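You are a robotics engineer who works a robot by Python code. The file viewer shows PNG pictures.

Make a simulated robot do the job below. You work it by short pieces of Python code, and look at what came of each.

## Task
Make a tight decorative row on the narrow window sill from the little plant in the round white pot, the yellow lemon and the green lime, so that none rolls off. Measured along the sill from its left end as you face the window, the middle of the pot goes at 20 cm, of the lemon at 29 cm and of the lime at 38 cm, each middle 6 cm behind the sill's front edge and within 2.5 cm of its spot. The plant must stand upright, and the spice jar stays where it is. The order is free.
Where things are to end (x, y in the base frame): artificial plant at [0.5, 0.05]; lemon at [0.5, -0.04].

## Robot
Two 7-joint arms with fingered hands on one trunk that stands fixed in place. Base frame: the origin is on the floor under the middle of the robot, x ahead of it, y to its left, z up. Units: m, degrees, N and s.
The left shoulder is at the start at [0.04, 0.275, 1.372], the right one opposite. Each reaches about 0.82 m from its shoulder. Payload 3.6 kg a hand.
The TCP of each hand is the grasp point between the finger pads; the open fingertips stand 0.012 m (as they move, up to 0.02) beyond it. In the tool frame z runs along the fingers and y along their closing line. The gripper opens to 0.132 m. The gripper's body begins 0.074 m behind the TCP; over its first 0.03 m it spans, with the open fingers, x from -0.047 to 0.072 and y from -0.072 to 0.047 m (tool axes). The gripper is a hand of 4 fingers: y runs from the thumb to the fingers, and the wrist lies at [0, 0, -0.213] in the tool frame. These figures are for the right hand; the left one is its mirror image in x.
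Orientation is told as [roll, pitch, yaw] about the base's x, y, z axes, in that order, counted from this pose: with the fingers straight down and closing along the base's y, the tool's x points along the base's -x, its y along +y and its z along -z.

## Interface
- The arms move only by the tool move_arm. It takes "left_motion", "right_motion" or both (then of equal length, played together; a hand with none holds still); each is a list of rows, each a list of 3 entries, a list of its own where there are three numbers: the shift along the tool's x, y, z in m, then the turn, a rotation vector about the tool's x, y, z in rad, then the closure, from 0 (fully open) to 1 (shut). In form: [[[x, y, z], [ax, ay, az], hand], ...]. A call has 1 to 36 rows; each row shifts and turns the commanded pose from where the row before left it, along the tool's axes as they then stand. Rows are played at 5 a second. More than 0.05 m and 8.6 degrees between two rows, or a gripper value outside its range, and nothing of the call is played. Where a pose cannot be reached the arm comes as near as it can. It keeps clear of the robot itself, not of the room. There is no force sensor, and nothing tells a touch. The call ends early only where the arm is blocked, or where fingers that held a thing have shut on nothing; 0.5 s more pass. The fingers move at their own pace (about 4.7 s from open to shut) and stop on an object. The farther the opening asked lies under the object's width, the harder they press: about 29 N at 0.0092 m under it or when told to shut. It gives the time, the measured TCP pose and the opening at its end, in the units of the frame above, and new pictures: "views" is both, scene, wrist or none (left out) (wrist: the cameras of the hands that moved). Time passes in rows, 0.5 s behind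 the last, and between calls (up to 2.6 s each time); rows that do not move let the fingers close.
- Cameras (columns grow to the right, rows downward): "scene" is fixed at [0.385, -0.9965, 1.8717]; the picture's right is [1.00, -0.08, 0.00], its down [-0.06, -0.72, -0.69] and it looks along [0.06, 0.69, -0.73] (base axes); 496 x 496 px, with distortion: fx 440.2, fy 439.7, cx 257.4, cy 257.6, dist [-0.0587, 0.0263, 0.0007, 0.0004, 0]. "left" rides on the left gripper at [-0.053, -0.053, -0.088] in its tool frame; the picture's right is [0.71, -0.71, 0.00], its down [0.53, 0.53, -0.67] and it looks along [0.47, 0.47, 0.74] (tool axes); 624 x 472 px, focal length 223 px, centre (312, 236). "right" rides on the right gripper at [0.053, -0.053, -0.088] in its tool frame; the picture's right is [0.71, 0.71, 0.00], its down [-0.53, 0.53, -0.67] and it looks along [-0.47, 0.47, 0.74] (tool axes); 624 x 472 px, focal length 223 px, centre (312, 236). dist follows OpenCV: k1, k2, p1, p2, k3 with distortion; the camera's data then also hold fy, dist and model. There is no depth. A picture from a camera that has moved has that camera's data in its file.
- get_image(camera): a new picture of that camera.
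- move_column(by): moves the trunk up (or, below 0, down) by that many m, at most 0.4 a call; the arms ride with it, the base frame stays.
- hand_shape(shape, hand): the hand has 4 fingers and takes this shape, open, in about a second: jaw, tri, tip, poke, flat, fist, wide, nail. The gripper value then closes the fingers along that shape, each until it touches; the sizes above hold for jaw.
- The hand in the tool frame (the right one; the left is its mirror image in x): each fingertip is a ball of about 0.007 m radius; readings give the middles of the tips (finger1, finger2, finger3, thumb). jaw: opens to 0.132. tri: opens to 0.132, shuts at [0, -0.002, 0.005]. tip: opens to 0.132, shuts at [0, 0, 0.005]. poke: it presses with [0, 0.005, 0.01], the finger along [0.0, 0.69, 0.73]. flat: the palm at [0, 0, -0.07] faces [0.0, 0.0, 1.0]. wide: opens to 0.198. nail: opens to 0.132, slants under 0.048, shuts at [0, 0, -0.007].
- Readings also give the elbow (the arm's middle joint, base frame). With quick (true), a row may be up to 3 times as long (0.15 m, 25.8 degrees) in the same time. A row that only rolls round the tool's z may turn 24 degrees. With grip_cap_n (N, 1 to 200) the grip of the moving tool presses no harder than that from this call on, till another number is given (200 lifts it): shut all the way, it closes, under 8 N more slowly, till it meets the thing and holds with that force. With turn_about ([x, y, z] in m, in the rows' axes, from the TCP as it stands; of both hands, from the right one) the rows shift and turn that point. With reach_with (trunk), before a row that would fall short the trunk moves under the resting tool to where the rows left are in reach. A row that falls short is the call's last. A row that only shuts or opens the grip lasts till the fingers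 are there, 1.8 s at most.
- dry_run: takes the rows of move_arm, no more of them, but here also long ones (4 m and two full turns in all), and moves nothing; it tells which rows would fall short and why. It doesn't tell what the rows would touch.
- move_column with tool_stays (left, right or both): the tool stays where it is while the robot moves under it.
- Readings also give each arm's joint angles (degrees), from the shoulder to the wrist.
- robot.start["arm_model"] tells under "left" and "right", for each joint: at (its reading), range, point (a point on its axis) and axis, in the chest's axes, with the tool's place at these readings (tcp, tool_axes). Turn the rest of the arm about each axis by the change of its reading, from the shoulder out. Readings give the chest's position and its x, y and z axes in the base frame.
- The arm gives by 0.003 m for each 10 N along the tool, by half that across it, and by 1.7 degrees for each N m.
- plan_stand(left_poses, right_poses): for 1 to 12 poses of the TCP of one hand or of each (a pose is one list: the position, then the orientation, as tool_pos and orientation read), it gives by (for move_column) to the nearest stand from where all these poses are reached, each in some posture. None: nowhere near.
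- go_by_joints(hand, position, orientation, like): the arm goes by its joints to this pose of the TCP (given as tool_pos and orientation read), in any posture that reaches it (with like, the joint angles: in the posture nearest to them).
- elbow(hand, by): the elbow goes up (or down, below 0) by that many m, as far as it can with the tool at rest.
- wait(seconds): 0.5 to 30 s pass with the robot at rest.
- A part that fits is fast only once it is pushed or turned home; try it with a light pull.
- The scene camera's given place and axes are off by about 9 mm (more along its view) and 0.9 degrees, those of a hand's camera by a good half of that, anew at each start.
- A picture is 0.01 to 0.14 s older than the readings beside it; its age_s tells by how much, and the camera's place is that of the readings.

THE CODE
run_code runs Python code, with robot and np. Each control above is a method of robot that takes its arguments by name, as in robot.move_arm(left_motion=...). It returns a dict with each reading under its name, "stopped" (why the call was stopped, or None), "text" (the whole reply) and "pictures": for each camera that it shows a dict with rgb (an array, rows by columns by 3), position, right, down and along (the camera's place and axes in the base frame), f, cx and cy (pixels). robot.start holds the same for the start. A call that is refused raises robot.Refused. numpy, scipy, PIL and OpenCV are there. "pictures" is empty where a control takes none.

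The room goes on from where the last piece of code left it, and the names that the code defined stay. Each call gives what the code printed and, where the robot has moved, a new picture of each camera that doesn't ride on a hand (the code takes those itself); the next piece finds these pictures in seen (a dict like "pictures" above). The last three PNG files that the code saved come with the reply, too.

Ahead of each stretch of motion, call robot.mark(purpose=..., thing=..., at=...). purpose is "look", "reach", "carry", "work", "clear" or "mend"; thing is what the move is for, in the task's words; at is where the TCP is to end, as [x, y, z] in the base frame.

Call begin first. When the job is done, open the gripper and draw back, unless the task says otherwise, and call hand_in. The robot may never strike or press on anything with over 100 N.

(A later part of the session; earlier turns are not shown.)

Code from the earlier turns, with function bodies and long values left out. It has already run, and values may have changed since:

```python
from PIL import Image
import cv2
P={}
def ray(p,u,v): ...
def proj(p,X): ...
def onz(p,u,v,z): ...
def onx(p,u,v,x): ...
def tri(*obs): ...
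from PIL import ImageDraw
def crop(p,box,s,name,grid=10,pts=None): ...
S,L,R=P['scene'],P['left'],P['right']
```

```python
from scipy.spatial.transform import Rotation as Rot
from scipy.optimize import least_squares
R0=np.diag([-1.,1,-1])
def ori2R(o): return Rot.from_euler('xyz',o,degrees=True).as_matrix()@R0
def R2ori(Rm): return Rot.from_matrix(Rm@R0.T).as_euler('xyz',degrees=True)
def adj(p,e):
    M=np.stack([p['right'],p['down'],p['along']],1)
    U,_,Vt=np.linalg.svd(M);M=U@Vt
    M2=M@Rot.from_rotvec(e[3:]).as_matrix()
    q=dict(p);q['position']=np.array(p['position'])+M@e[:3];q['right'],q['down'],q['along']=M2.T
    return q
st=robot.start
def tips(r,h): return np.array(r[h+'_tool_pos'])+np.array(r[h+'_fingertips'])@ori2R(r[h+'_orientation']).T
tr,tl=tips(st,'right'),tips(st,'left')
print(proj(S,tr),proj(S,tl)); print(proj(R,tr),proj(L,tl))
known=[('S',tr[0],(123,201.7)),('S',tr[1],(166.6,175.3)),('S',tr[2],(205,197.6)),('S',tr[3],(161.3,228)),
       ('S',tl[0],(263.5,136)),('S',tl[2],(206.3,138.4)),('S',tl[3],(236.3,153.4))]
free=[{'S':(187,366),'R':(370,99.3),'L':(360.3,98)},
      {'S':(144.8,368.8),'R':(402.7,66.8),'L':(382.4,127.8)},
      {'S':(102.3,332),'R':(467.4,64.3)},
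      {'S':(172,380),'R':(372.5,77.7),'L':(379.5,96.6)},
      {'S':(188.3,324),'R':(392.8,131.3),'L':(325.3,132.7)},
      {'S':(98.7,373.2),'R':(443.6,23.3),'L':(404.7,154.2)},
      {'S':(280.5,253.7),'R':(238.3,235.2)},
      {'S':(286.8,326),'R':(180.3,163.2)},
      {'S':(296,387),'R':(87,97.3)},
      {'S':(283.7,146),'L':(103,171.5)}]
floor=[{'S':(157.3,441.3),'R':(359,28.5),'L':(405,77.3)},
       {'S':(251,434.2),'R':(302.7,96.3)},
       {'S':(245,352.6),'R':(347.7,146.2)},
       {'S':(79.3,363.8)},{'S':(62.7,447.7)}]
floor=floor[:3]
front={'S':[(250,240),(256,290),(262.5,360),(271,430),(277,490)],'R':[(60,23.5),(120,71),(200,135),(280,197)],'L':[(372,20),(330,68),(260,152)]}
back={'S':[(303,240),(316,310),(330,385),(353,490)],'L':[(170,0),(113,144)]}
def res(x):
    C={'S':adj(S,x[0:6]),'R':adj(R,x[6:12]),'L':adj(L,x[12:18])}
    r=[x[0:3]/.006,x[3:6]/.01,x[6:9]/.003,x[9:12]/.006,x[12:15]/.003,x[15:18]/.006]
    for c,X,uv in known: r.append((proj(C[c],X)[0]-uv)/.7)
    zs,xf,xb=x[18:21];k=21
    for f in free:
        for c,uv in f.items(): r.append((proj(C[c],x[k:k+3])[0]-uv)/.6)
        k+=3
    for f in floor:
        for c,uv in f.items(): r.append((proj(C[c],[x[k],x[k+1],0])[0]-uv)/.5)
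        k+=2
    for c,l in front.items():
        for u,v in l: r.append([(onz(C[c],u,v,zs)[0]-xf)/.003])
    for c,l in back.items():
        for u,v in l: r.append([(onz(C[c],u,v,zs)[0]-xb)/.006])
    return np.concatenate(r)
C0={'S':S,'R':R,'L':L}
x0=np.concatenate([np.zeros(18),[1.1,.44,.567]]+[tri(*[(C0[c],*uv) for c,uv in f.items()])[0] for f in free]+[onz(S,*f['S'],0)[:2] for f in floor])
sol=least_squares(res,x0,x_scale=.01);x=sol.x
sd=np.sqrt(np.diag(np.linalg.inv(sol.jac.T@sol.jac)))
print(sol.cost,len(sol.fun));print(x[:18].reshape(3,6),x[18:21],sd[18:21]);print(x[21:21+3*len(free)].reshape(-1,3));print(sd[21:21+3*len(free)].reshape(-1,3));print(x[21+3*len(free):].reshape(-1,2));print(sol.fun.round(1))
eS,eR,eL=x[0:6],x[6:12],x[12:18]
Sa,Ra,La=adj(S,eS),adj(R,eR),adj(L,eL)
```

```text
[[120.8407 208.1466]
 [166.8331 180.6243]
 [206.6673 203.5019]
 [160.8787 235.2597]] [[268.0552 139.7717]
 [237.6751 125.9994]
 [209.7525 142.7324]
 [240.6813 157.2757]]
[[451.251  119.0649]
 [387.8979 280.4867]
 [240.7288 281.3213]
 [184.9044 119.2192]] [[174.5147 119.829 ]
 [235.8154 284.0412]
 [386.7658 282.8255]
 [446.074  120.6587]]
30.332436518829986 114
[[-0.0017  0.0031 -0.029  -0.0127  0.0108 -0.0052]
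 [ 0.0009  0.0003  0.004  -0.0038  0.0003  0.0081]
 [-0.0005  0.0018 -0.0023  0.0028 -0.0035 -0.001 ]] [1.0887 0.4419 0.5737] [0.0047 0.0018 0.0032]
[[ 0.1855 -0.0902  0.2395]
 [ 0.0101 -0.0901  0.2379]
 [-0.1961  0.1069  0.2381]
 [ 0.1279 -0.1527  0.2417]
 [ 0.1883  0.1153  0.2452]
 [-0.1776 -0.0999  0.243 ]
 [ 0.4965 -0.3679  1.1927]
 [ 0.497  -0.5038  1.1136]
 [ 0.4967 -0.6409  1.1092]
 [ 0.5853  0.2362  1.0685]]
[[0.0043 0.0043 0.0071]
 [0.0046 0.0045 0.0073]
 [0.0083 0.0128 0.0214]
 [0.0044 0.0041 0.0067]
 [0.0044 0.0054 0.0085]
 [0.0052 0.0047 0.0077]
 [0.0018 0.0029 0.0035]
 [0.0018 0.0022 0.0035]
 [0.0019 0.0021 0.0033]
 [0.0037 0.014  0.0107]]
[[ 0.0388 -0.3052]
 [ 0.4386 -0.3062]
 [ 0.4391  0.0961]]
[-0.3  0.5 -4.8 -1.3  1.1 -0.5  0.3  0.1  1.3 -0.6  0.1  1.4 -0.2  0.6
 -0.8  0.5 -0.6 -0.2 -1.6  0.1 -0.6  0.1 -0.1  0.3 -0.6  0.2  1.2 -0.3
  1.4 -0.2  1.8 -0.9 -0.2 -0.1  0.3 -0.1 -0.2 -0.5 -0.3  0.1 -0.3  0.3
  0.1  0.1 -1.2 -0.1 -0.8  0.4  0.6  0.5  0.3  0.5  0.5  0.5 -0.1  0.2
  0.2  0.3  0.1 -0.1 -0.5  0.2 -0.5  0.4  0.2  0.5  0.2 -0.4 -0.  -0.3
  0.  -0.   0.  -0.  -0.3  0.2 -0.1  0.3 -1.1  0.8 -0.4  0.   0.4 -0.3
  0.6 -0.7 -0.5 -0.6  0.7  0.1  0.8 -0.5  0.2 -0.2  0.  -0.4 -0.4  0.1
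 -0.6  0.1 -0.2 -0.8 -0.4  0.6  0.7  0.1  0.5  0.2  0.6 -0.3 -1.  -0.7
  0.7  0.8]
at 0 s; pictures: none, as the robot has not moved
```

```python
def res2(x):
    r=res(x); r[2]=x[2]/.025
    k=21+3*9
    return np.concatenate([r,[(x[k+2]-x[18])/.003]])
sol=least_squares(res2,x,x_scale=.01);x=sol.x
sd=np.sqrt(np.diag(np.linalg.inv(sol.jac.T@sol.jac)))
print(sol.cost,len(sol.fun));print(x[:18].reshape(3,6),x[18:21],sd[18:21]);print(x[21:21+3*len(free)].reshape(-1,3));print(x[21+3*len(free):].reshape(-1,2));print(sol.fun.round(1))
eS,eR,eL=x[0:6],x[6:12],x[12:18]
Sa,Ra,La=adj(S,eS),adj(R,eR),adj(L,eL)
zs=x[18]
print('sill end',onz(Sa,240,143.7,zs),onz(Sa,257,143.3,zs),onz(Sa,258,146.5,zs),onz(Sa,283.7,146,zs),onz(La,103,171.5,zs))
print('mullion',onz(Sa,310,287,zs+.02),onz(Sa,315,309,zs+.02),tri((Sa,317.5,293),(Ra,160,219)))
print('left sash bottom/top',onz(La,113,144,zs),onx(La,85,158,.575),onx(La,138,0,.575))
for xx in (.50,.51,.52,.53): print('handle',xx,onx(Sa,304.5,203,xx),onx(Sa,309,143,xx))
for xx in (.56,.57,.58): print('plate',xx,onx(Sa,331,143,xx))
for h in (.04,.05,.06):
    print('pot top',h,[onz(Sa,u,v,zs+h) for u,v in [(286.3,432),(315.2,432),(301,446.5),(300.7,432)]])
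print('pot belly',[onz(Sa,u,v,zs+.025) for u,v in [(280.7,438),(318.7,438),(300,456.7)]])
crop(S,(340,220,496,460),5,'a.png')
crop(S,(270,390,335,465),14,'b.png',grid=5)
crop(R,(0,160,420,472),3,'c.png',grid=20)
```

```text
15.952593846775011 115
[[ 0.0017  0.003  -0.041  -0.0145  0.0093 -0.0067]
 [ 0.0008  0.0006  0.0024 -0.0001 -0.0015  0.0048]
 [-0.0014 -0.0006 -0.0046  0.0047 -0.0007  0.0035]] [1.0845 0.4443 0.5778] [0.0042 0.0017 0.003 ]
[[ 0.1847 -0.097   0.2374]
 [ 0.0085 -0.0967  0.2349]
 [-0.1979  0.0994  0.2369]
 [ 0.1269 -0.1596  0.2393]
 [ 0.1874  0.109   0.2429]
 [-0.1804 -0.1063  0.239 ]
 [ 0.499  -0.3685  1.1903]
 [ 0.4999 -0.5064  1.1107]
 [ 0.4999 -0.6455  1.1066]
 [ 0.5819  0.2152  1.0835]]
[[ 0.0378 -0.3139]
 [ 0.4389 -0.3147]
 [ 0.4385  0.0881]]
[ 0.3  0.5 -1.6 -1.4  0.9 -0.7  0.3  0.2  0.8 -0.  -0.2  0.8 -0.5 -0.2
 -1.5  0.8 -0.1  0.6 -0.4 -0.1 -0.2  0.4 -0.7  0.3 -0.3 -0.5  0.4  0.2
  1.5  0.2  1.3 -0.5 -0.2 -0.1  0.2 -0.1 -0.2 -0.3 -0.2  0.1 -0.3  0.2
  0.1  0.2 -0.8 -0.1 -0.5  0.3  0.6  0.5  0.2  0.4  0.5  0.6  0.1  0.4
  0.1  0.5  0.3  0.2 -0.2  0.2 -0.3  0.2  0.2  0.4  0.1 -0.2 -0.  -0.2
 -0.   0.  -0.   0.  -0.3  0.3 -0.1  0.3 -1.7  0.3 -0.5 -0.2  0.3 -0.8
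  0.6 -0.8 -0.3 -0.9  0.4 -0.1  0.3 -0.4 -0.  -0.1 -0.1 -0.1 -0.7  0.
 -0.6  0.2  0.  -0.5 -0.2  0.7  0.6 -0.1  0.3  0.1  0.5 -0.3 -1.  -0.6
  0.7  0.7 -0.3]
sill end [0.4418 0.2379 1.0845] [0.4984 0.2364 1.0845] [0.5001 0.2172 1.0845] [0.5852 0.2146 1.0845] [0.5812 0.2141 1.0845]
mullion [ 0.5684 -0.3995  1.1045] [ 0.5693 -0.4625  1.1045] (array([ 0.5626, -0.4805,  1.1865]), [np.float64(0.0005003530861225736), np.float64(0.0005003530861228483)])
left sash bottom/top [0.582  0.1629 1.0845] [0.575  0.145  1.1473] [ 0.575  -0.0129  1.1457]
handle 0.5 [ 0.5    -0.5363  1.478 ] [ 0.5    -0.5223  1.5715]
handle 0.51 [ 0.51   -0.494   1.4416] [ 0.51   -0.4787  1.5432]
handle 0.52 [ 0.52   -0.4516  1.4052] [ 0.52   -0.4352  1.5149]
handle 0.53 [ 0.53   -0.4092  1.3688] [ 0.53   -0.3916  1.4866]
plate 0.56 [ 0.56   -0.4195  1.5033]
plate 0.57 [ 0.57   -0.385   1.4808]
plate 0.58 [ 0.58   -0.3504  1.4583]
pot top 0.04 [array([ 0.4685, -0.7376,  1.1245]), array([ 0.5195, -0.7418,  1.1245]), array([ 0.4907, -0.7648,  1.1245]), array([ 0.4939, -0.7397,  1.1245])]
pot top 0.05 [array([ 0.4674, -0.7413,  1.1345]), array([ 0.5177, -0.7455,  1.1345]), array([ 0.4893, -0.7682,  1.1345]), array([ 0.4925, -0.7434,  1.1345])]
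pot top 0.06 [array([ 0.4664, -0.745 ,  1.1445]), array([ 0.516 , -0.7492,  1.1445]), array([ 0.4879, -0.7716,  1.1445]), array([ 0.4911, -0.7471,  1.1445])]
pot belly [array([ 0.4588, -0.7419,  1.1095]), array([ 0.5265, -0.7475,  1.1095]), array([ 0.4884, -0.777 ,  1.1095])]
at 0 s; pictures: a.png, b.png, c.png
```

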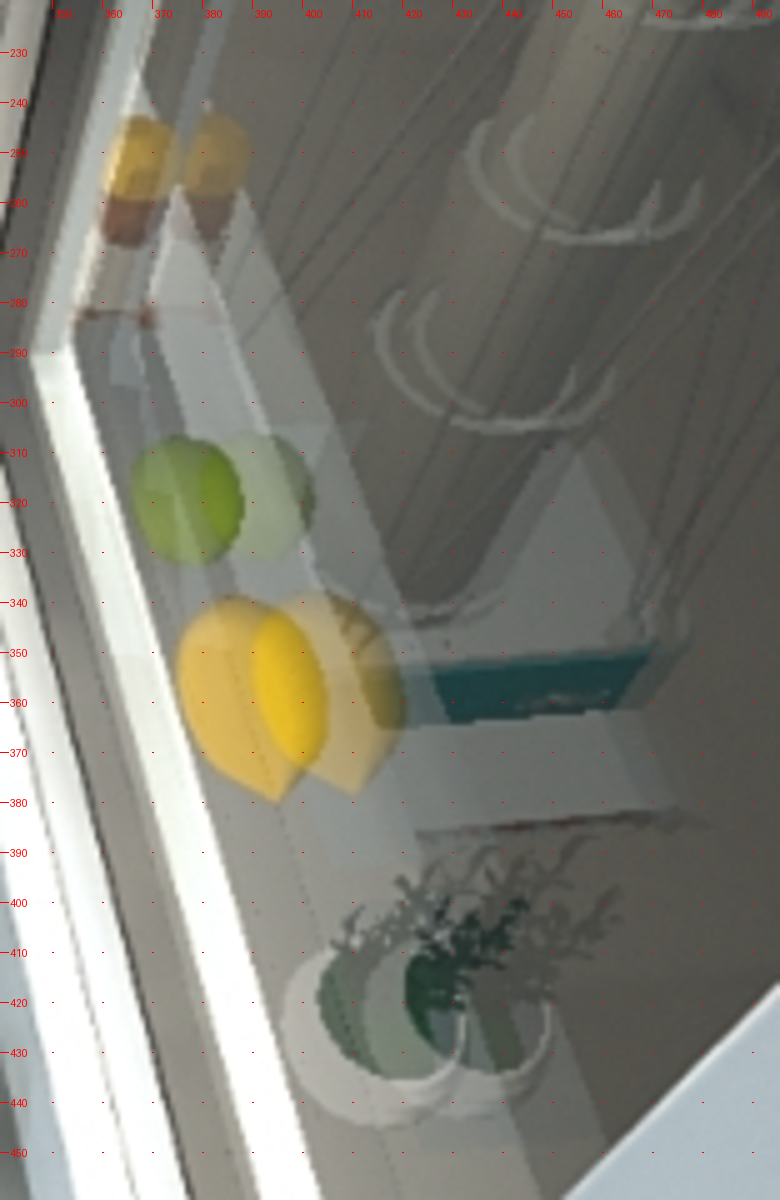

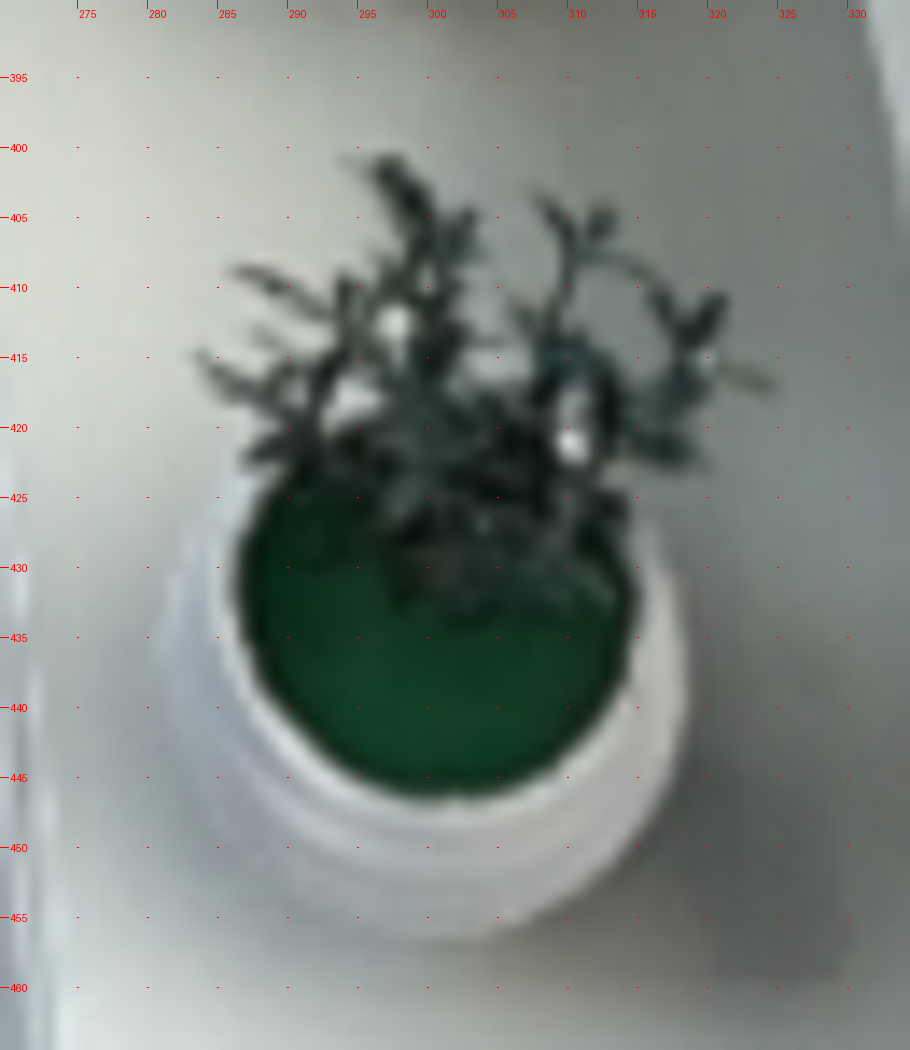

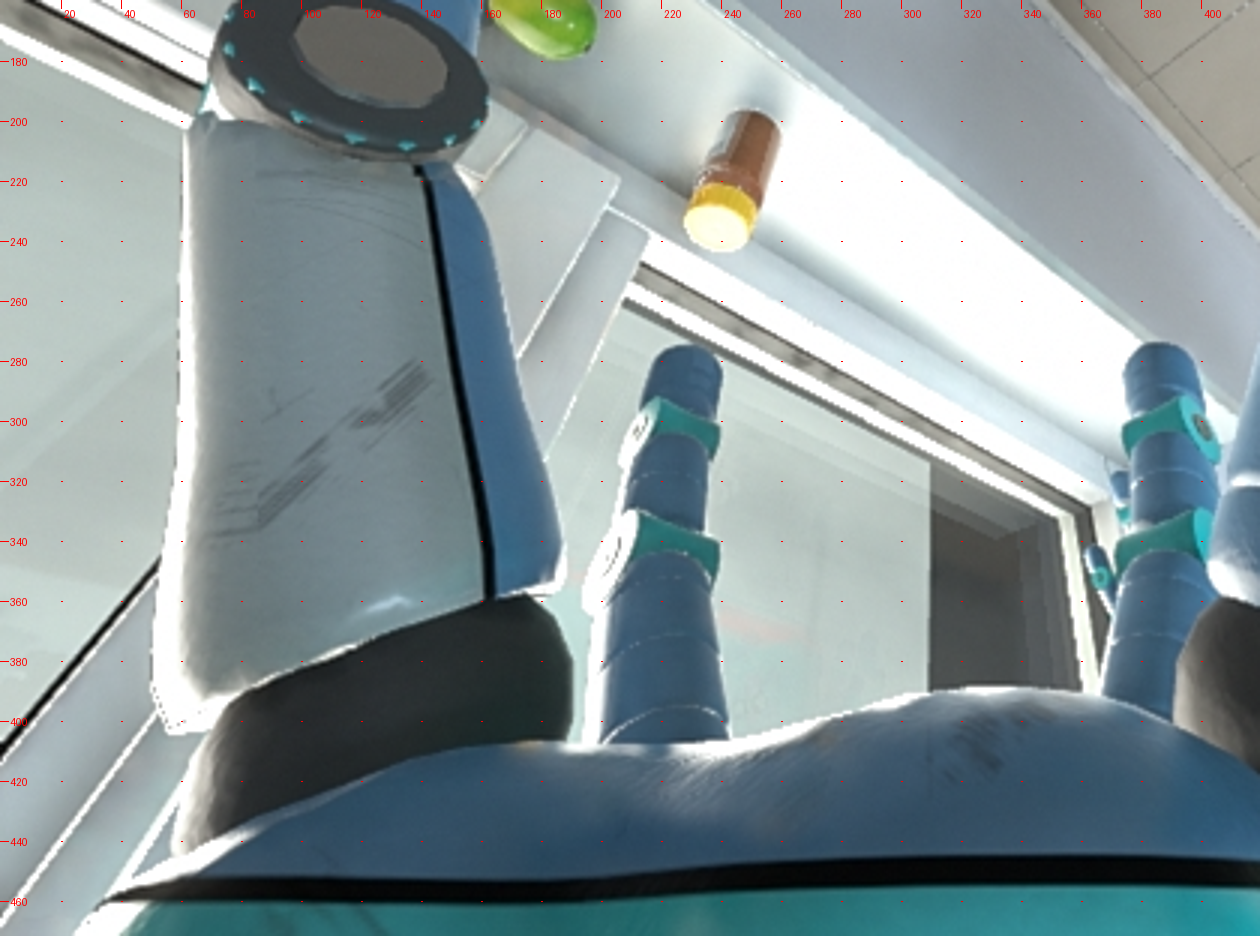

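```python
def mirror(p,xg):
    q=dict(p);m=np.array([-1,1,1.])
    q['position']=p['position']*m+[2*xg,0,0]
    for k in('right','down','along'):q[k]=p[k]*m
    return q
for X,uv,uv2 in [((.4999,-.5064,1.1107),(377.2,319.5),(391.5,318.7)),((.4999,-.6455,1.1066),(395,379.3),(410,378)),((.499,-.3685,1.1903),(367.5,249),(382,248))]:
    for w in (uv,uv2):
        s=least_squares(lambda g:proj(mirror(Sa,g[0]),X)[0]-w,[.6]);print(s.x,s.fun)
M1,M2=mirror(Sa,.600),mirror(Sa,.616)
for a,b in [((297,401),(452,388.7)),((286.3,408.7),(463.5,397)),((283.5,415),(464,403)),((300.7,432),(431,420.5))]:
    print(tri((Sa,*a),(M2,*b)))
print(tri((Sa,297,401),(M1,436,390)))
print(tri((Sa,300.5,432),(M1,417.5,421.5)), tri((Sa,299.7,437.5),(M1,414.7,426)))
print('lemon',tri((Sa,293,365),(M1,390,357.5)))
```

```text
[0.599] [0.0298 0.4339]
[0.6151] [0.0173 0.2503]
[0.5988] [0.0029 0.0351]
[0.6142] [0.008  0.0967]
[0.5975] [-0.0017 -0.0319]
[0.6143] [0.0105 0.1975]
(array([ 0.4831, -0.7209,  1.2113]), [np.float64(0.0005004744494139707), np.float64(0.0005004744494139313)])
(array([ 0.4647, -0.7318,  1.204 ]), [np.float64(0.002646468570297656), np.float64(0.002646468570297508)])
(array([ 0.4603, -0.7364,  1.1899]), [np.float64(0.00279725324561226), np.float64(0.002797253245612169)])
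(array([ 0.4952, -0.7364,  1.1157]), [np.float64(2.3675207982449865e-05), np.float64(2.367520798245489e-05)])
(array([ 0.4823, -0.7234,  1.2171]), [np.float64(0.0004152522835153344), np.float64(0.00041525228351528803)])
(array([ 0.4933, -0.7402,  1.1265]), [np.float64(0.0001756474010234376), np.float64(0.0001756474010235025)]) (array([ 0.4932, -0.7417,  1.1071]), [np.float64(0.0011063248946479426), np.float64(0.001106324894647921)])
lemon (array([ 0.5004, -0.5997,  1.1113]), [np.float64(0.00024908629991107745), np.float64(0.00024908629991117384)])
at 0 s; pictures: none, as the robot has not moved
```

```python
def ony(p,u,v,y):
    o,d=ray(p,u,v); return o+d*(y-o[1])/d[1]
tcp=np.array(st['right_tool_pos'])
for uv in [(180,163.5),(194.7,180),(202.7,192),(205,197.6),(134,168),(125.7,184),(123.2,196),(123,201.7)]:
    print(uv,ony(Sa,*uv,tcp[1])-tcp)
print('cam box',[ony(Sa,*uv,tcp[1]-.055)-tcp for uv in [(101.5,168),(120,175),(112,180),(108,163)]])
print('chest',[ony(Sa,*uv,-.12) for uv in [(124,222),(27,228)]],ony(Sa,134,150,0))
# pot profile: silhouette points in scene + right camera -> spheroid
silS=[(280.5,437),(282,444),(285.5,450),(292,455),(300,456.8),(308,455),(314.5,450),(317.8,444),(318.7,438),(317.7,431),(282,429)]
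silR=[(4,3),(15,13),(25,27),(32,40),(34.5,52),(31,60),(22,63.3),(10,63)]
def ell_res(c,ax,obs,Rm=np.eye(3)):
    r=[]
    for p,l in obs:
        for u,v in l:
            o,d=ray(p,u,v);o2=((o-c)@Rm)/ax;d2=(d@Rm)/ax;d2/=np.linalg.norm(d2)
            r.append((np.linalg.norm(o2-d2*(o2@d2))-1)*np.mean(ax))
    return np.array(r)
s=least_squares(lambda q:ell_res(q[:3],np.array([q[3],q[3],q[4]]),[(Sa,silS),(Ra,silR)]),[.493,-.743,1.11,.034,.03]);print(s.x,s.fun*1000)
rimS=[(286.3,431),(315,432),(301,446.7),(290.5,442),(311,442.5)];rimR=[(0,32),(4,42),(5,50),(0,56)]
s=least_squares(lambda q:[np.linalg.norm(onz(p,u,v,q[2])[:2]-q[:2])-q[3] for p,l in[(Sa,rimS),(Ra,rimR)] for u,v in l],[.493,-.743,1.13,.025]);print(s.x,s.fun*1000)

AM=st['arm_model']
def fk(h,q,r=st):
    m=AM[h];Rm=np.eye(3);t=np.zeros(3);pts=[]
    for i in range(7):
        p=np.array(m['point'][i]);a=np.array(m['axis'][i]);a/=np.linalg.norm(a)
        pts.append(Rm@p+t)
        Ri=Rot.from_rotvec(a*np.radians(q[i]-m['at'][i])).as_matrix()
        t=Rm@(p-Ri@p)+t;Rm=Rm@Ri
    C=np.array(r['chest axes']).T;c=np.array(r['chest position'])
    return C@(Rm@m['tcp']+t)+c, C@Rm@np.array(m['tool_axes']).T, np.array(pts)@C.T+c
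def handR(theta,psi,roll=0):
    # theta: tilt from straight down toward azimuth psi; roll 0: camera on the lower/near side
    t,p=np.radians([theta,psi])
    z=np.array([np.sin(t)*np.cos(p),np.sin(t)*np.sin(p),-np.cos(t)])
    c=-np.array([np.cos(t)*np.cos(p),np.cos(t)*np.sin(p),np.sin(t)])
    c=Rot.from_rotvec(z*np.radians(roll)).apply(c)
    e=np.cross(z,c)
    return np.stack([(c+e)/2**.5,(e-c)/2**.5,z],1)
def rows_from(p0,R0_,poses):
    rows=[];p,Rm=np.array(p0,float),R0_
    for p1,R1,g in poses:
        rows.append([list(map(float,Rm.T@(np.array(p1)-p))),list(map(float,Rot.from_matrix(Rm.T@R1).as_rotvec())),float(g)])
        p,Rm=np.array(p1,float),R1
    return rows
for roll in (0,-90,180):
    poses=[((.36,-.70,1.22),handR(70,-15,roll),0),((.497,-.743,1.15),handR(70,-15,roll),0),((.43,-.6,1.22),handR(70,10,roll),0),((.42,-.37,1.22),handR(70,30,roll),0),((.5,.05,1.19),handR(70,35,roll),0),((.5,.05,1.15),handR(70,35,roll),0)]
    try:
        d=robot.dry_run(right_motion=rows_from(tcp,ori2R(st['right_orientation']),poses));print(roll,d['text'])
    except robot.Refused as e: print(roll,e)
print(d.keys())
```

```text
(180, 163.5) [0.0371 0.     0.0709]
(194.7, 180) [0.0584 0.     0.0354]
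(202.7, 192) [0.0701 0.     0.0082]
(205, 197.6) [ 0.0732  0.     -0.0048]
(134, 168) [-0.0401  0.      0.0661]
(125.7, 184) [-0.0604  0.      0.0337]
(123.2, 196) [-0.07    0.      0.0078]
(123, 201.7) [-0.073   0.     -0.0051]
cam box [array([-0.0752, -0.055 ,  0.1077]), array([-0.0504, -0.055 ,  0.0932]), array([-0.0646, -0.055 ,  0.0844]), array([-0.0635, -0.055 ,  0.1162])]
chest [array([ 0.1045, -0.12  ,  1.0832]), array([-0.1592, -0.12  ,  1.0799])] [0.1467 0.     1.2319]
[ 0.4928 -0.742   1.1077  0.0342  0.0223] [-0.2088 -0.2396  0.0131  0.0444 -0.1735 -0.3653 -0.1871  0.0401  0.1195
  0.6276 -0.2883  1.179   0.7968 -0.8174 -0.5806  0.1476  0.2862 -0.3551
 -0.0388]
[ 0.4929 -0.7416  1.1287  0.0251] [-0.0976  0.4743  0.029   0.0365 -0.3479  0.5173 -0.3133 -0.1615 -0.1368]
0 right hand would fall short: row 5 (row 5: the arm would meet the other arm; short by 0.023 m and 0.0 degrees; another posture of the arm reaches the last pose; with reach_with the robot looks for a place from which the rows are in reach)
right fingertips at the last pose, as now bent (base frame): [[0.46, 0.084, 1.102], [0.489, 0.104, 1.198], [0.547, 0.02, 1.198], [0.519, 0.0, 1.101]]
-90 right hand would fall short: row 5, 6 (row 5: joint 5 at its end (1 is at the shoulder); short by 0.123 m and 1.0 degrees; another posture of the arm reaches the last pose; with reach_with the robot looks for a place from which the rows are in reach)
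right fingertips at the last pose, as now bent (base frame): [[0.519, 0.0, 1.102], [0.461, 0.084, 1.102], [0.489, 0.104, 1.198], [0.548, 0.02, 1.198]]
180 right hand would fall short: row 5, 6 (row 5: joint 5 at its end (1 is at the shoulder); short by 0.12 m and 1.0 degrees; another posture of the arm reaches the last pose; with reach_with the robot looks for a place from which the rows are in reach)
right fingertips at the last pose, as now bent (base frame): [[0.547, 0.02, 1.198], [0.519, 0.0, 1.102], [0.461, 0.084, 1.102], [0.489, 0.104, 1.198]]
dict_keys(['stopped', 'text', 'right hand would fall short', 'right fingertips at the last pose, as now bent (base frame)', 'pictures'])
at 0 s; pictures: scene
```

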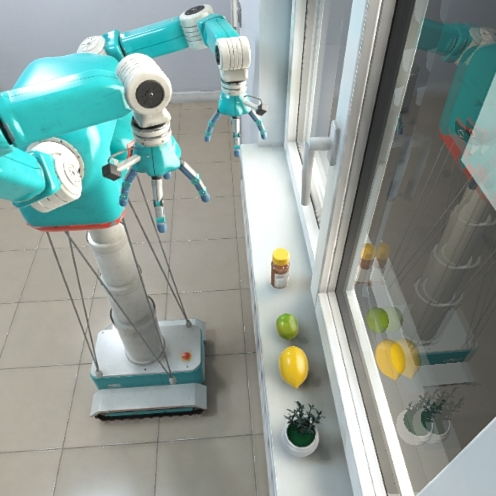

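```python
from scipy.interpolate import PchipInterpolator, CubicSpline
from scipy.spatial.transform import Slerp
def path(wps,vmax=.032,wmax=7.0,n=None,ramp=.3):
    # wps: (pos,R,grip); smooth path through them, eased at both ends
    Ps=np.array([w[0] for w in wps],float);G=np.array([w[2] for w in wps],float)
    Rs=Rot.from_matrix([w[1] for w in wps])
    seg=[max(np.linalg.norm(Ps[i+1]-Ps[i])/vmax,np.degrees((Rs[i].inv()*Rs[i+1]).magnitude())/wmax,.05) for i in range(len(wps)-1)]
    s=np.r_[0,np.cumsum(seg)]
    fp=PchipInterpolator(s,Ps);rv=(Rs*Rs[0].inv()).as_rotvec();fr=PchipInterpolator(s,rv)
    if n is None: n=int(np.ceil(s[-1]/(1-ramp)))
    n=max(n,2)
    tt=np.linspace(0,1,1001);v=np.minimum(1,np.minimum(tt,1-tt)/ramp+.08);c=np.r_[0,np.cumsum((v[1:]+v[:-1])/2)];c/=c[-1]
    u=np.interp(np.arange(1,n+1)/n,tt,c)*s[-1]
    return [(fp(a),(Rot.from_rotvec(fr(a))*Rs[0]).as_matrix(),float(np.interp(a,s,G))) for a in u]
cmd={h:(np.array(st[h+'_tool_pos']),ori2R(st[h+'_orientation']),0.) for h in('left','right')}
def stats(rows): return len(rows),round(max(np.linalg.norm(r[0]) for r in rows),4),round(max(np.degrees(np.linalg.norm(r[1])) for r in rows),1)
def iksim(h,poses,r):
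    q=np.array(r[h+'_joint angles'],float);out=[]
    for p1,R1,g in poses:
        for _ in range(8):
            p,Rm,pts=fk(h,q,r);e=np.r_[p1-p,.3*Rot.from_matrix(R1@Rm.T).as_rotvec()]
            J=[]
            for i in range(7):
                q2=q.copy();q2[i]+=.1;p2,R2,_=fk(h,q2,r);J.append(np.r_[p2-p,.3*Rot.from_matrix(R2@Rm.T).as_rotvec()]/.1)
            q=q+np.linalg.pinv(np.array(J).T,1e-3)@e
        out.append((q.copy(),pts[3],pts[5]))
    return out
TH=75
potc=np.array([.493,-.742,1.110])
def pot_tcp(c,psi,zt=.006):
    Rm=handR(TH,psi);return c-Rm@np.array([.0291,-.0291,zt]),Rm
g,Rg=pot_tcp(potc,-8)
pre=g-Rg[:,2]*.095
print(g,pre)
pr=path([cmd['right'],(pre-Rg[:,2]*.05+[0,.035,.02],handR(68,-8,-5),0),(pre,Rg,0)])
Rl=Rot.from_euler('z',25,degrees=True).as_matrix()@cmd['left'][1]
pl=path([cmd['left'],(np.array([.33,.27,1.31]),Rl,0)],n=len(pr))
rr=rows_from(*cmd['right'][:2],pr);rl=rows_from(*cmd['left'][:2],pl)
print(stats(rr),stats(rl))
print(robot.dry_run(right_motion=rr,left_motion=rl)['text'])
for o in iksim('right',pr,st)[::4]:print(o[0].round(),o[1],o[2])
for o in iksim('left',pl,st)[::4]:print(o[0].round(),o[1],o[2])
for p_ in pr: print(p_[0],R2ori(p_[1]).round())
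```

```text
[ 0.4978 -0.7427  1.1513] [ 0.4069 -0.7299  1.1759]
(20, np.float64(0.0286), np.float64(7.7)) (20, np.float64(0.021), np.float64(1.7))
every row is in reach
left fingertips at the last pose, as now bent (base frame): [[0.394, 0.3, 1.307], [0.297, 0.335, 1.307], [0.262, 0.238, 1.307], [0.359, 0.203, 1.307]]
right fingertips at the last pose, as now bent (base frame): [[0.406, -0.679, 1.126], [0.432, -0.683, 1.225], [0.417, -0.784, 1.225], [0.391, -0.78, 1.126]]
[ 24. 135.  -3. 114. -41.  92. 113.] [-0.0026 -0.5029  1.569 ] [ 0.2699 -0.4121  1.6058]
[ 53. 141. -41. 124. -50.  72. 113.] [-0.0744 -0.5053  1.5421] [ 0.2129 -0.4744  1.5591]
[ 62. 147. -77. 128. -58.  33. 108.] [-0.1174 -0.4973  1.5193] [ 0.1583 -0.5574  1.4548]
[  86.  140. -113.  116.  -51.    9.   93.] [-0.1045 -0.5421  1.4457] [ 0.1528 -0.6266  1.3433]
[ 137.  146. -150.   93.  -46.   14.   73.] [-0.0705 -0.5584  1.3114] [ 0.1837 -0.6845  1.2539]
[105.  23. -70.  80. -75.  96. -10.] [0.3408 0.251  1.458 ] [ 0.4177 -0.0256  1.4949]
[103.  31. -69.  91. -74.  96.  -3.] [0.3397 0.3007 1.4616] [0.4039 0.0209 1.4993]
[100.  46. -67. 107. -71.  96.   4.] [0.3204 0.3809 1.4659] [0.3801 0.1006 1.5069]
[ 97.  62. -65. 118. -67.  97.   7.] [0.2783 0.4557 1.4682] [0.3562 0.1808 1.5144]
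[ 94.  76. -62. 124. -64.  98.   5.] [0.2226 0.5117 1.4688] [0.3354 0.2503 1.521 ]
[ 0.2744 -0.4116  1.3929] [ 0. -1. -1.]
[ 0.2746 -0.4203  1.3877] [ 1. -4. -3.]
[ 0.2751 -0.4332  1.3798] [ 1. -7. -5.]
[ 0.2763 -0.4503  1.3695] [  3. -12.  -8.]
[ 0.2786 -0.4711  1.3566] [  5. -17. -13.]
[ 0.2824 -0.4949  1.3416] [  8. -23. -18.]
[ 0.2874 -0.5187  1.3264] [ 12. -29. -24.]
[ 0.2934 -0.5417  1.3113] [ 16. -33. -30.]
[ 0.3005 -0.5641  1.2964] [ 21. -37. -36.]
[ 0.3084 -0.586   1.2817] [ 27. -40. -42.]
[ 0.3171 -0.6072  1.2671] [ 33. -42. -49.]
[ 0.3266 -0.6279  1.2526] [ 39. -44. -56.]
[ 0.3367 -0.6481  1.2382] [ 46. -45. -62.]
[ 0.3473 -0.6678  1.2239] [ 52. -45. -68.]
[ 0.3582 -0.6866  1.21  ] [ 57. -45. -74.]
[ 0.3706 -0.7019  1.1984] [ 62. -45. -77.]
[ 0.3845 -0.7134  1.1893] [ 65. -44. -80.]
[ 0.3958 -0.7217  1.1826] [ 67. -44. -82.]
[ 0.4033 -0.7272  1.1781] [ 69. -43. -83.]
[ 0.4069 -0.7299  1.1759] [ 69. -43. -83.]
at 0 s; pictures: scene
```

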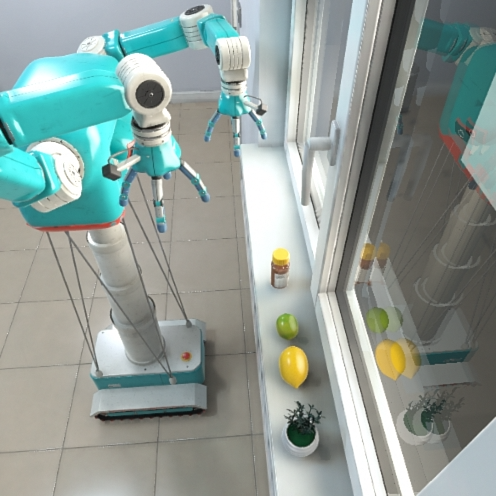

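```python
tg,Rt=pot_tcp(np.array([.502,.047,1.110]),35)
chain=pr[1::2]+[(g,Rg,0),(g+[0,0,.04],Rg,0),((.44,-.6,1.23),handR(TH,10),0),((.42,-.37,1.25),handR(TH,30),0),((.45,-.15,1.23),handR(TH,35),0),(tg+[0,0,.03],Rt,0),(tg,Rt,0),(tg-Rt[:,2]*.09,Rt,0)]
chl=pl[1::2]+[pl[-1]]*(len(chain)-10)
d=robot.dry_run(right_motion=rows_from(*cmd['right'][:2],chain),left_motion=rows_from(*cmd['left'][:2],chl));print(d['text'])
last=st
def go(pr=None,pl=None,views='both',**kw):
    global last
    a={}
    if pr is not None:a['right_motion']=rows_from(*cmd['right'][:2],pr)
    if pl is not None:a['left_motion']=rows_from(*cmd['left'][:2],pl)
    if views: a['views']=views
    r=robot.move_arm(**a,**kw);last=r
    if pr is not None:cmd['right']=(np.array(pr[-1][0]),pr[-1][1],pr[-1][2])
    if pl is not None:cmd['left']=(np.array(pl[-1][0]),pl[-1][1],pl[-1][2])
    print(r['text']);print('stopped',r['stopped'])
    if 'right_tool_pos' in r:
        print('err',np.array(r['right_tool_pos'])-cmd['right'][0],np.degrees(Rot.from_matrix(ori2R(r['right_orientation'])@cmd['right'][1].T).as_rotvec()))
    return r
def big(p,name,s=2):
    im=Image.fromarray(p['rgb']); im.resize((im.width*s,im.height*s),Image.LANCZOS).save(name)
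if d['text'].startswith('every'):
    robot.mark(purpose='reach',thing='little plant in the round white pot',at=[float(v) for v in g])
    r1=go(pr,pl)
    big(r1['pictures']['right'],'a.png');big(r1['pictures']['scene'],'b.png')
```

```text
right hand would fall short: row 16, 17, 18 (row 16: joint 5 at its end (1 is at the shoulder); short by 0.117 m and 0.0 degrees; another posture of the arm reaches the last pose; with reach_with the robot looks for a place from which the rows are in reach)
left fingertips at the last pose, as now bent (base frame): [[0.394, 0.3, 1.307], [0.297, 0.335, 1.307], [0.262, 0.238, 1.307], [0.359, 0.203, 1.307]]
right fingertips at the last pose, as now bent (base frame): [[0.399, 0.036, 1.125], [0.421, 0.051, 1.224], [0.479, -0.032, 1.224], [0.458, -0.048, 1.124]]
at 0 s; pictures: scene
```

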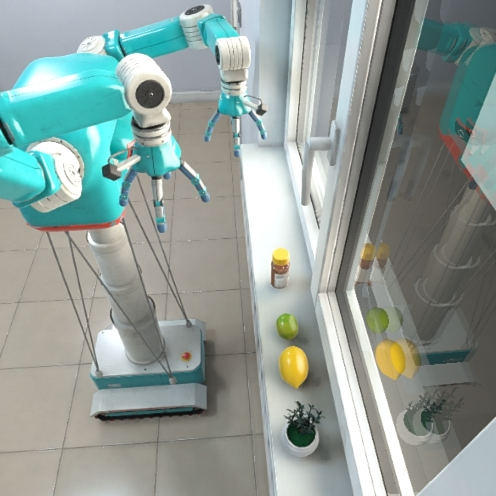

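```python
def ik_sw(p1,R1,sw,q0,r=st,h='right'):
    sh=np.array([.028,-.282,1.35])
    def f(q):
        p,Rm,pts=fk(h,q,r);w=pts[5];a=w-sh;a/=np.linalg.norm(a)
        dn=np.array([0,0,-1.]);dn=dn-a*(a@dn);dn/=np.linalg.norm(dn);o=np.cross(dn,a)
        e=pts[3]-sh
        return np.r_[p-p1,.3*Rot.from_matrix(R1@Rm.T).as_rotvec(),.1*(np.arctan2(e@o,e@dn)-np.radians(sw))]
    s=least_squares(f,q0);return s.x,s.cost,fk(h,s.x,r)[2][3]
for name,c,psis in(('pick',potc,(-20,-8,10)),('place',np.array([.502,.047,1.110]),(35,55))):
  for psi in psis:
    p1,R1=pot_tcp(c,psi);q0=np.array([60,60,-60,100,-60,40,90.])
    for sw in (120,90,60,30):
        q,cst,el=ik_sw(p1,R1,sw,q0);q0=q;print(name,psi,sw,q.round(),round(cst,6),el)
def chain_test(psi0,psim,psi1):
    g,Rg=pot_tcp(potc,psi0);pre=g-Rg[:,2]*.095
    pr=path([cmd['right'],(pre-Rg[:,2]*.05+[0,.035,.02],handR(68,psi0,-5),0),(pre,Rg,0)],n=20)
    tg,Rt=pot_tcp(np.array([.502,.047,1.110]),psi1)
    chain=pr[1::2]+[(g,Rg,0),(g+[0,0,.04],Rg,0),((.44,-.6,1.23),handR(TH,(psi0+psim)/2),0),((.42,-.37,1.25),handR(TH,psim),0),((.45,-.15,1.23),handR(TH,(psim+3*psi1)/4),0),(tg+[0,0,.03],Rt,0),(tg,Rt,0),(tg-Rt[:,2]*.09,Rt,0)]
    chl=pl[1::2]+[pl[-1]]*(len(chain)-10)
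    return robot.dry_run(right_motion=rows_from(*cmd['right'][:2],chain),left_motion=rows_from(*cmd['left'][:2],chl))['text'].split('\n')[0][:150]
for a in [(-8,30,45),(-8,30,55),(-15,30,35),(-15,15,45),(5,30,45),(-20,10,40),(10,45,45)]: print(a,chain_test(*a))
```

```text
pick -20 120 [ 15.  94. -48.  79. -54. -18. 115.] 0.0 [ 0.0692 -0.5922  1.3545]
pick -20 90 [-4. 77. -6. 78.  9. -8. 28.] 0.0 [ 0.0367 -0.586   1.2741]
pick -20 60 [ -2.  59.  17.  78.  55. -21. -44.] 0.0 [ 0.041  -0.5537  1.1932]
pick -20 30 [  7.  42.  36.  78.  53. -37. -68.] 0.0 [ 0.0812 -0.5036  1.1341]
pick -8 120 [  14.   92.  -47.   69. -118.  -20.  174.] 0.0 [ 0.071  -0.592   1.3445]
pick -8 90 [  -2.   77.   -7.   68. -200.  -13.  233.] 0.0 [ 0.0438 -0.5858  1.2745]
pick -8 60 [   0.   61.   18.   68. -258.  -27.  267.] 0.0 [ 0.0498 -0.5589  1.204 ]
pick -8 30 [   9.   46.   38.   69. -282.  -45.  267.] 0.0 [ 0.0877 -0.5184  1.1525]
pick 10 120 [ 27.  84. -58.  43.  24.  48.  26.] 0.0 [ 0.1102 -0.5823  1.3145]
pick 10 90 [ 15.  76. -20.  42. -13.  47.  41.] 0.0 [ 0.0961 -0.5784  1.2752]
pick 10 60 [ 13.  66.  10.  42. -49.  53.  53.] 0.0 [ 0.1008 -0.5646  1.2359]
pick 10 30 [ 18.  56.  35.  42. -80.  63.  59.] 0.0 [ 0.1232 -0.5441  1.2068]
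place 35 120 [  92.   27. -109.  109.   -9.  -62.   77.] 0.0 [ 0.3535 -0.3019  1.3766]
place 35 90 [ 69.  30. -85. 109.  -9. -58.  48.] 0.0 [ 0.3312 -0.3507  1.2697]
place 35 60 [ 48.  24. -62. 109.  -7. -54.  18.] 0.0 [ 0.2767 -0.3483  1.1652]
place 35 30 [ 30.   9. -43. 108.  -4. -51. -13.] 0.0 [ 0.2042 -0.297   1.0895]
place 55 120 [  89.   36. -109.  105.  -32.  -35.   86.] 0.0 [ 0.3459 -0.3497  1.3744]
place 55 90 [ 66.  38. -81. 105.  -7. -26.  39.] 0.0 [ 0.3182 -0.3913  1.2706]
place 55 60 [ 46.  29. -55. 104.  24. -30. -13.] 0.0 [ 0.2688 -0.3792  1.1692]
place 55 30 [ 31.  13. -34. 104.  36. -43. -49.] 0.0 [ 0.2099 -0.3179  1.0955]
(-8, 30, 45) every row is in reach
(-8, 30, 55) every row is in reach
(-15, 30, 35) right hand would fall short: row 16, 17, 18 (row 16: joint 5 at its end (1 is at the shoulder); short by 0.124 m and 0.0 degrees; another posture of t
(-15, 15, 45) every row is in reach
(5, 30, 45) every row is in reach
(-20, 10, 40) right hand would fall short: row 15, 16, 17, 18 (row 15: joint 4, 7 at its end (1 is at the shoulder); short by 0.226 m and 22.0 degrees; another post
(10, 45, 45) every row is in reach
at 0 s; pictures: scene
```

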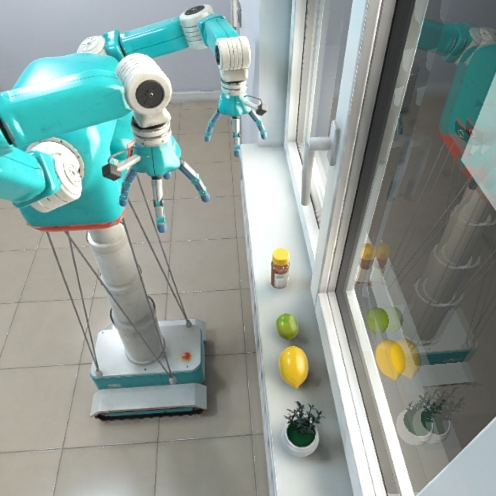

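```python
TH=68
def chain_test(psi0,psim,psi1,fruit=True):
    g,Rg=pot_tcp(potc,psi0);pre=g-Rg[:,2]*.095
    pr=path([cmd['right'],(pre-Rg[:,2]*.05+[0,.035,.02],handR(62,psi0,-5),0),(pre,Rg,0)],n=20)
    tg,Rt=pot_tcp(np.array([.502,.047,1.110]),psi1)
    chain=pr[1::2]+[(g,Rg,0),(g+[0,0,.04],Rg,0),((.44,-.6,1.23),handR(TH,(psi0+psim)/2),0),((.42,-.37,1.25),handR(TH,psim),0),((.45,-.15,1.23),handR(TH,(psim+3*psi1)/4),0),(tg+[0,0,.03],Rt,0),(tg,Rt,0),(tg-Rt[:,2]*.09,Rt,0)]
    if fruit: chain+=[((.38,-.3,1.25),handR(45,20),0),((.46,-.6,1.2),handR(22,0),0),((.5,-.6,1.12),handR(22,0),0),((.41,-.37,1.2),handR(22,0),0),((.5,-.04,1.12),handR(22,0),0)]
    chl=pl[1::2]+[pl[-1]]*(len(chain)-10)
    return robot.dry_run(right_motion=rows_from(*cmd['right'][:2],chain),left_motion=rows_from(*cmd['left'][:2],chl))['text'].split('\n')[0][:150]
for a in [(-8,30,35),(-8,30,45),(-8,25,45),(-8,30,55),(0,25,45),(0,30,50),(5,30,45)]: print(a,chain_test(*a))
```

```text
(-8, 30, 35) right hand would fall short: row 16, 17, 18, 19, 20, 22, 23 (row 16: joint 5, 7 at its end (1 is at the shoulder); short by 0.086 m and 1.0 degrees; t
(-8, 30, 45) right hand would fall short: row 19, 20, 22, 23 (row 19: joint 4 at its end (1 is at the shoulder); short by 0.155 m and 17.0 degrees; the last pose i
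(-8, 25, 45) right hand would fall short: row 19, 20, 22, 23 (row 19: joint 4 at its end (1 is at the shoulder); short by 0.155 m and 17.0 degrees; the last pose i
(-8, 30, 55) right hand would fall short: row 19, 22, 23 (row 19: joint 4 at its end (1 is at the shoulder); short by 0.12 m and 17.0 degrees; the last pose is in 
(0, 25, 45) right hand would fall short: row 19, 20 (row 19: joint 3, 4 at its end (1 is at the shoulder); short by 0.166 m and 19.0 degrees; the last pose is in 
(0, 30, 50) right hand would fall short: row 19, 20 (row 19: joint 3, 4 at its end (1 is at the shoulder); short by 0.152 m and 19.0 degrees; the last pose is in 
(5, 30, 45) right hand would fall short: row 19, 20, 22, 23 (row 19: joint 4 at its end (1 is at the shoulder); short by 0.156 m and 17.0 degrees; the last pose i
at 0 s; pictures: scene
```

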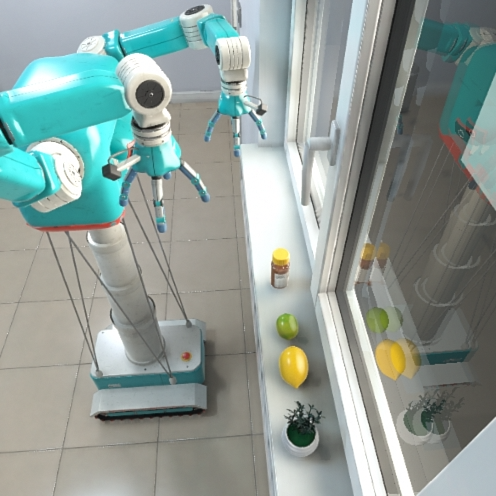

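```python
g,Rg=pot_tcp(potc,0);pre=g-Rg[:,2]*.09
pr=path([cmd['right'],(pre-Rg[:,2]*.05+[0,.035,.02],handR(62,0,-5),0),(pre,Rg,0.05)])
pl=path([cmd['left'],(np.array([.33,.27,1.31]),Rl,0)],n=len(pr))
rr=rows_from(*cmd['right'][:2],pr);rl=rows_from(*cmd['left'][:2],pl);print(stats(rr),g,pre)
d=robot.dry_run(right_motion=rr,left_motion=rl);print(d['text'])
if d['text'].startswith('every'):
    robot.mark(purpose='reach',thing='little plant in the round white pot',at=[float(v) for v in g])
    r1=go(pr,pl)
    big(r1['pictures']['right'],'a.png');big(r1['pictures']['scene'],'b.png')
```

```text
(20, np.float64(0.0304), np.float64(6.9)) [ 0.5029 -0.742   1.1504] [ 0.4194 -0.742   1.1841]
every row is in reach
left fingertips at the last pose, as now bent (base frame): [[0.394, 0.3, 1.307], [0.297, 0.335, 1.307], [0.262, 0.238, 1.307], [0.359, 0.203, 1.307]]
right fingertips at the last pose, as now bent (base frame): [[0.404, -0.691, 1.136], [0.442, -0.691, 1.231], [0.442, -0.793, 1.231], [0.404, -0.794, 1.135]]
t: 5.4
left_tool_pos: [0.3281, 0.2683, 1.3106]
left_orientation: [-0.3, 0.0, 24.7]
left_finger_gap: 0.1316
left_shape: jaw
left_fingertips: [[-0.0727, 0.0, 0.0052], [0.0, 0.0727, 0.0043], [0.0735, -0.0006, 0.0054], [0.0002, -0.0727, 0.0049]]
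left_joint angles: [93.1, 80.4, -60.9, 125.5, -62.2, 98.4, 3.9]
left_elbow: [0.2052, 0.5301, 1.4687]
right_tool_pos: [0.4174, -0.742, 1.184]
right_orientation: [60.3, -41.1, -69.6]
right_finger_gap: 0.1255
right_shape: jaw
right_fingertips: [[0.0698, -0.0002, 0.0053], [-0.0005, 0.0699, 0.0051], [-0.07, 0.0008, 0.0057], [0.0001, -0.0694, 0.0065]]
right_joint angles: [96.2, 108.4, -147.6, 75.8, 56.3, 36.7, 6.1]
right_elbow: [0.0554, -0.5798, 1.4407]
left joints allow a turn about the tool's z of: [180.0, -170.0]
right joints allow a turn about the tool's z of: [160.0, -180.0]
trunk travel left (down, up): [-0.624, 0.052]
chest position: [0.0017, 0.0005, 1.3467]
chest axes: [[1.0, 0.0, -0.0011], [0.0, 1.0, 0.0], [0.0011, 0.0, 1.0]]
stopped None
err [-0.002  -0.     -0.0001] [-0.1138 -0.0769 -0.1082]
at 5 s; pictures: scene, a.png, b.png
```

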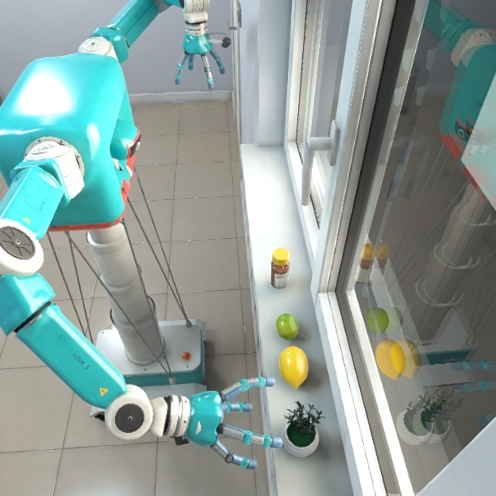

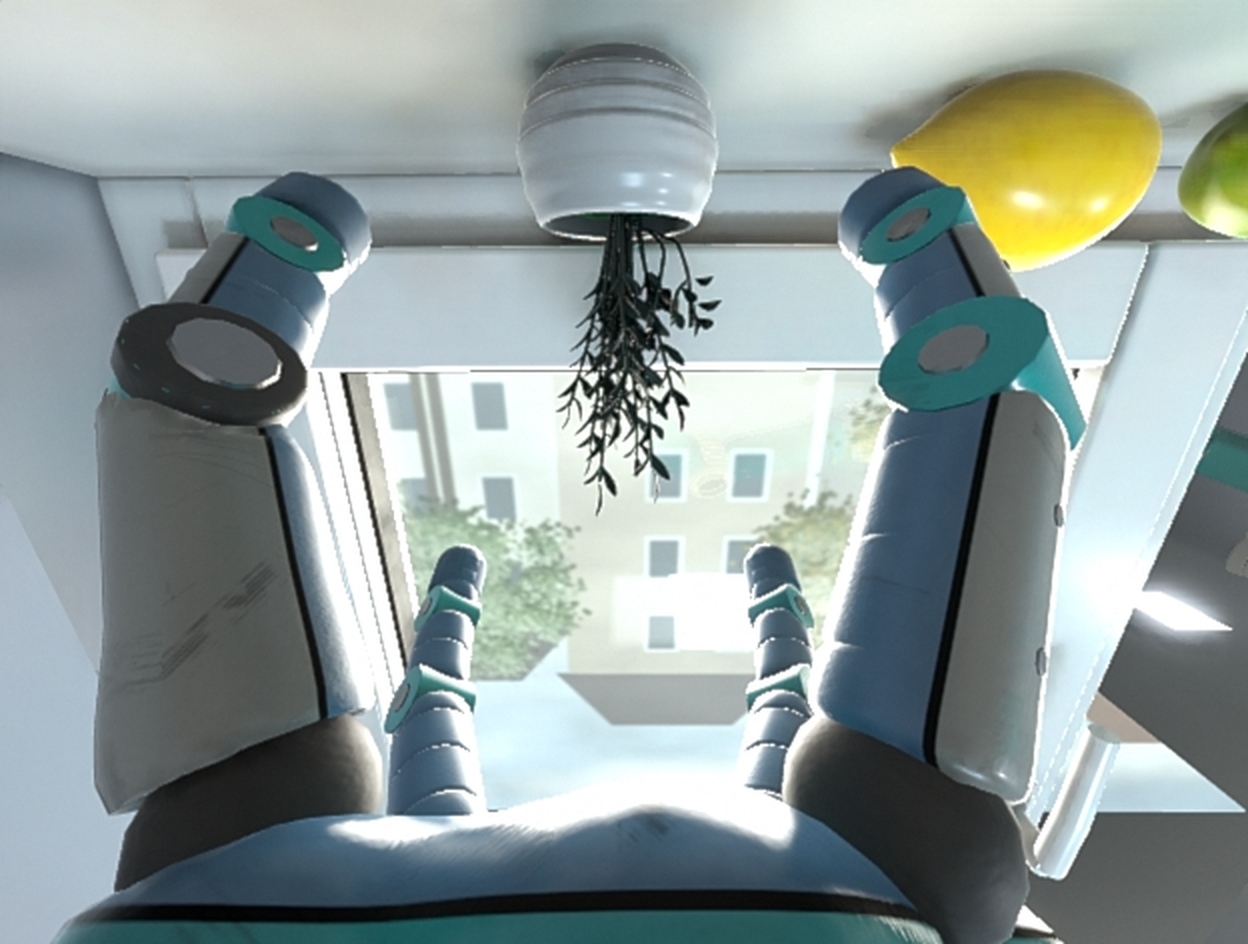

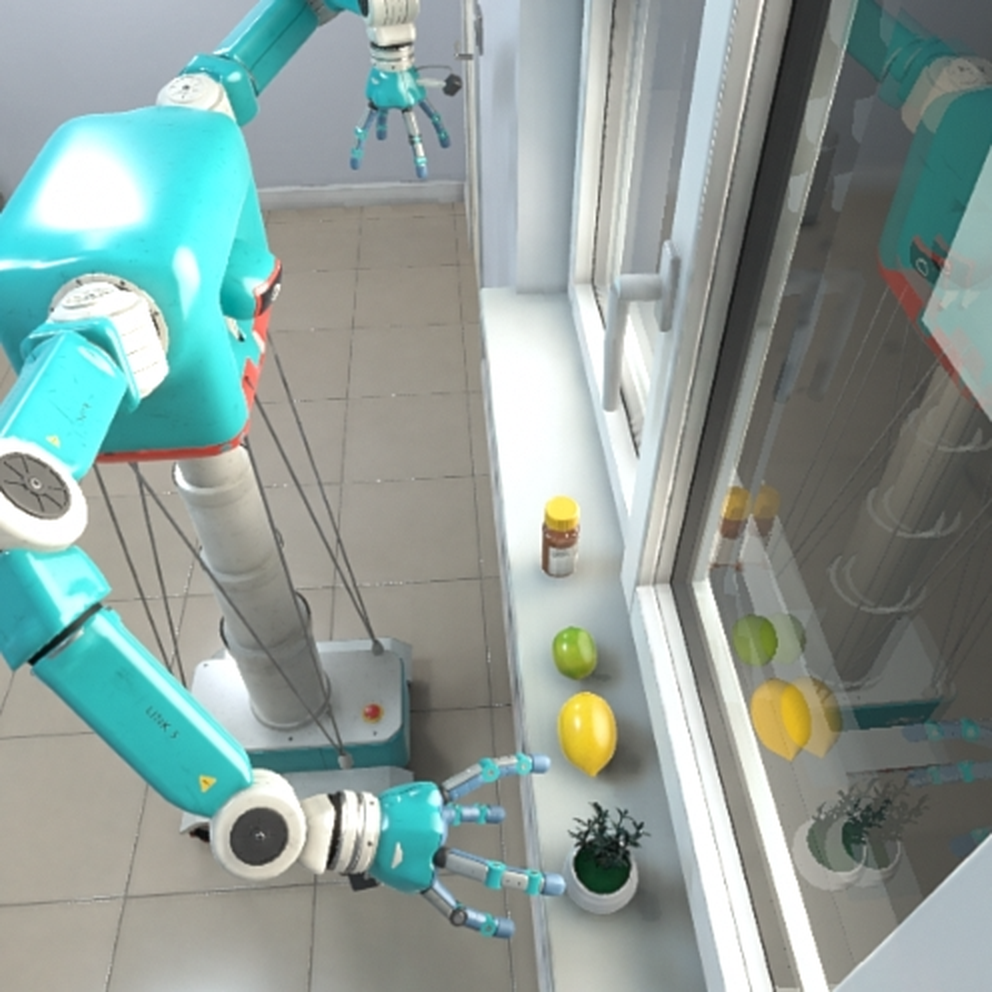

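```python
q=robot.get_image(camera='right');R1=q['pictures']['right'];print(q['text'][:400])
S1=robot.get_image(camera='scene')['pictures']['scene']
R1a=adj(R1,eR);print(R1a['position'])
print(proj(R1a,[[.4999,-.6455,1.1066],[.493,-.742,1.1077],[.493,-.742,1.1287]]))
print(proj(Sa,tips(r1,'right')),proj(Sa,tips(r1,'left')),proj(R1a,tips(r1,'right')))
crop(R1,(240,0,390,140),7,'a.png')
crop(R1,(430,10,624,150),6,'b.png')
crop(S1,(160,365,330,485),7,'c.png',pts=proj(Sa,tips(r1,'right')))
```

```text
taken
[ 0.31   -0.7406  1.1494]
[[441.7947  93.0225]
 [310.4817  93.136 ]
 [310.687  125.9316]]
[[247.9698 407.9239]
 [270.0167 382.7992]
 [277.0111 442.3762]
 [252.7738 464.232 ]] [[222.1492  71.2963]
 [190.7206  67.0887]
 [177.6729  81.9044]
 [210.6723  85.9426]] [[439.6062 116.9848]
 [384.1218 279.8352]
 [238.784  280.1568]
 [180.4522 119.2102]]
at 5 s; pictures: a.png, b.png, c.png
```

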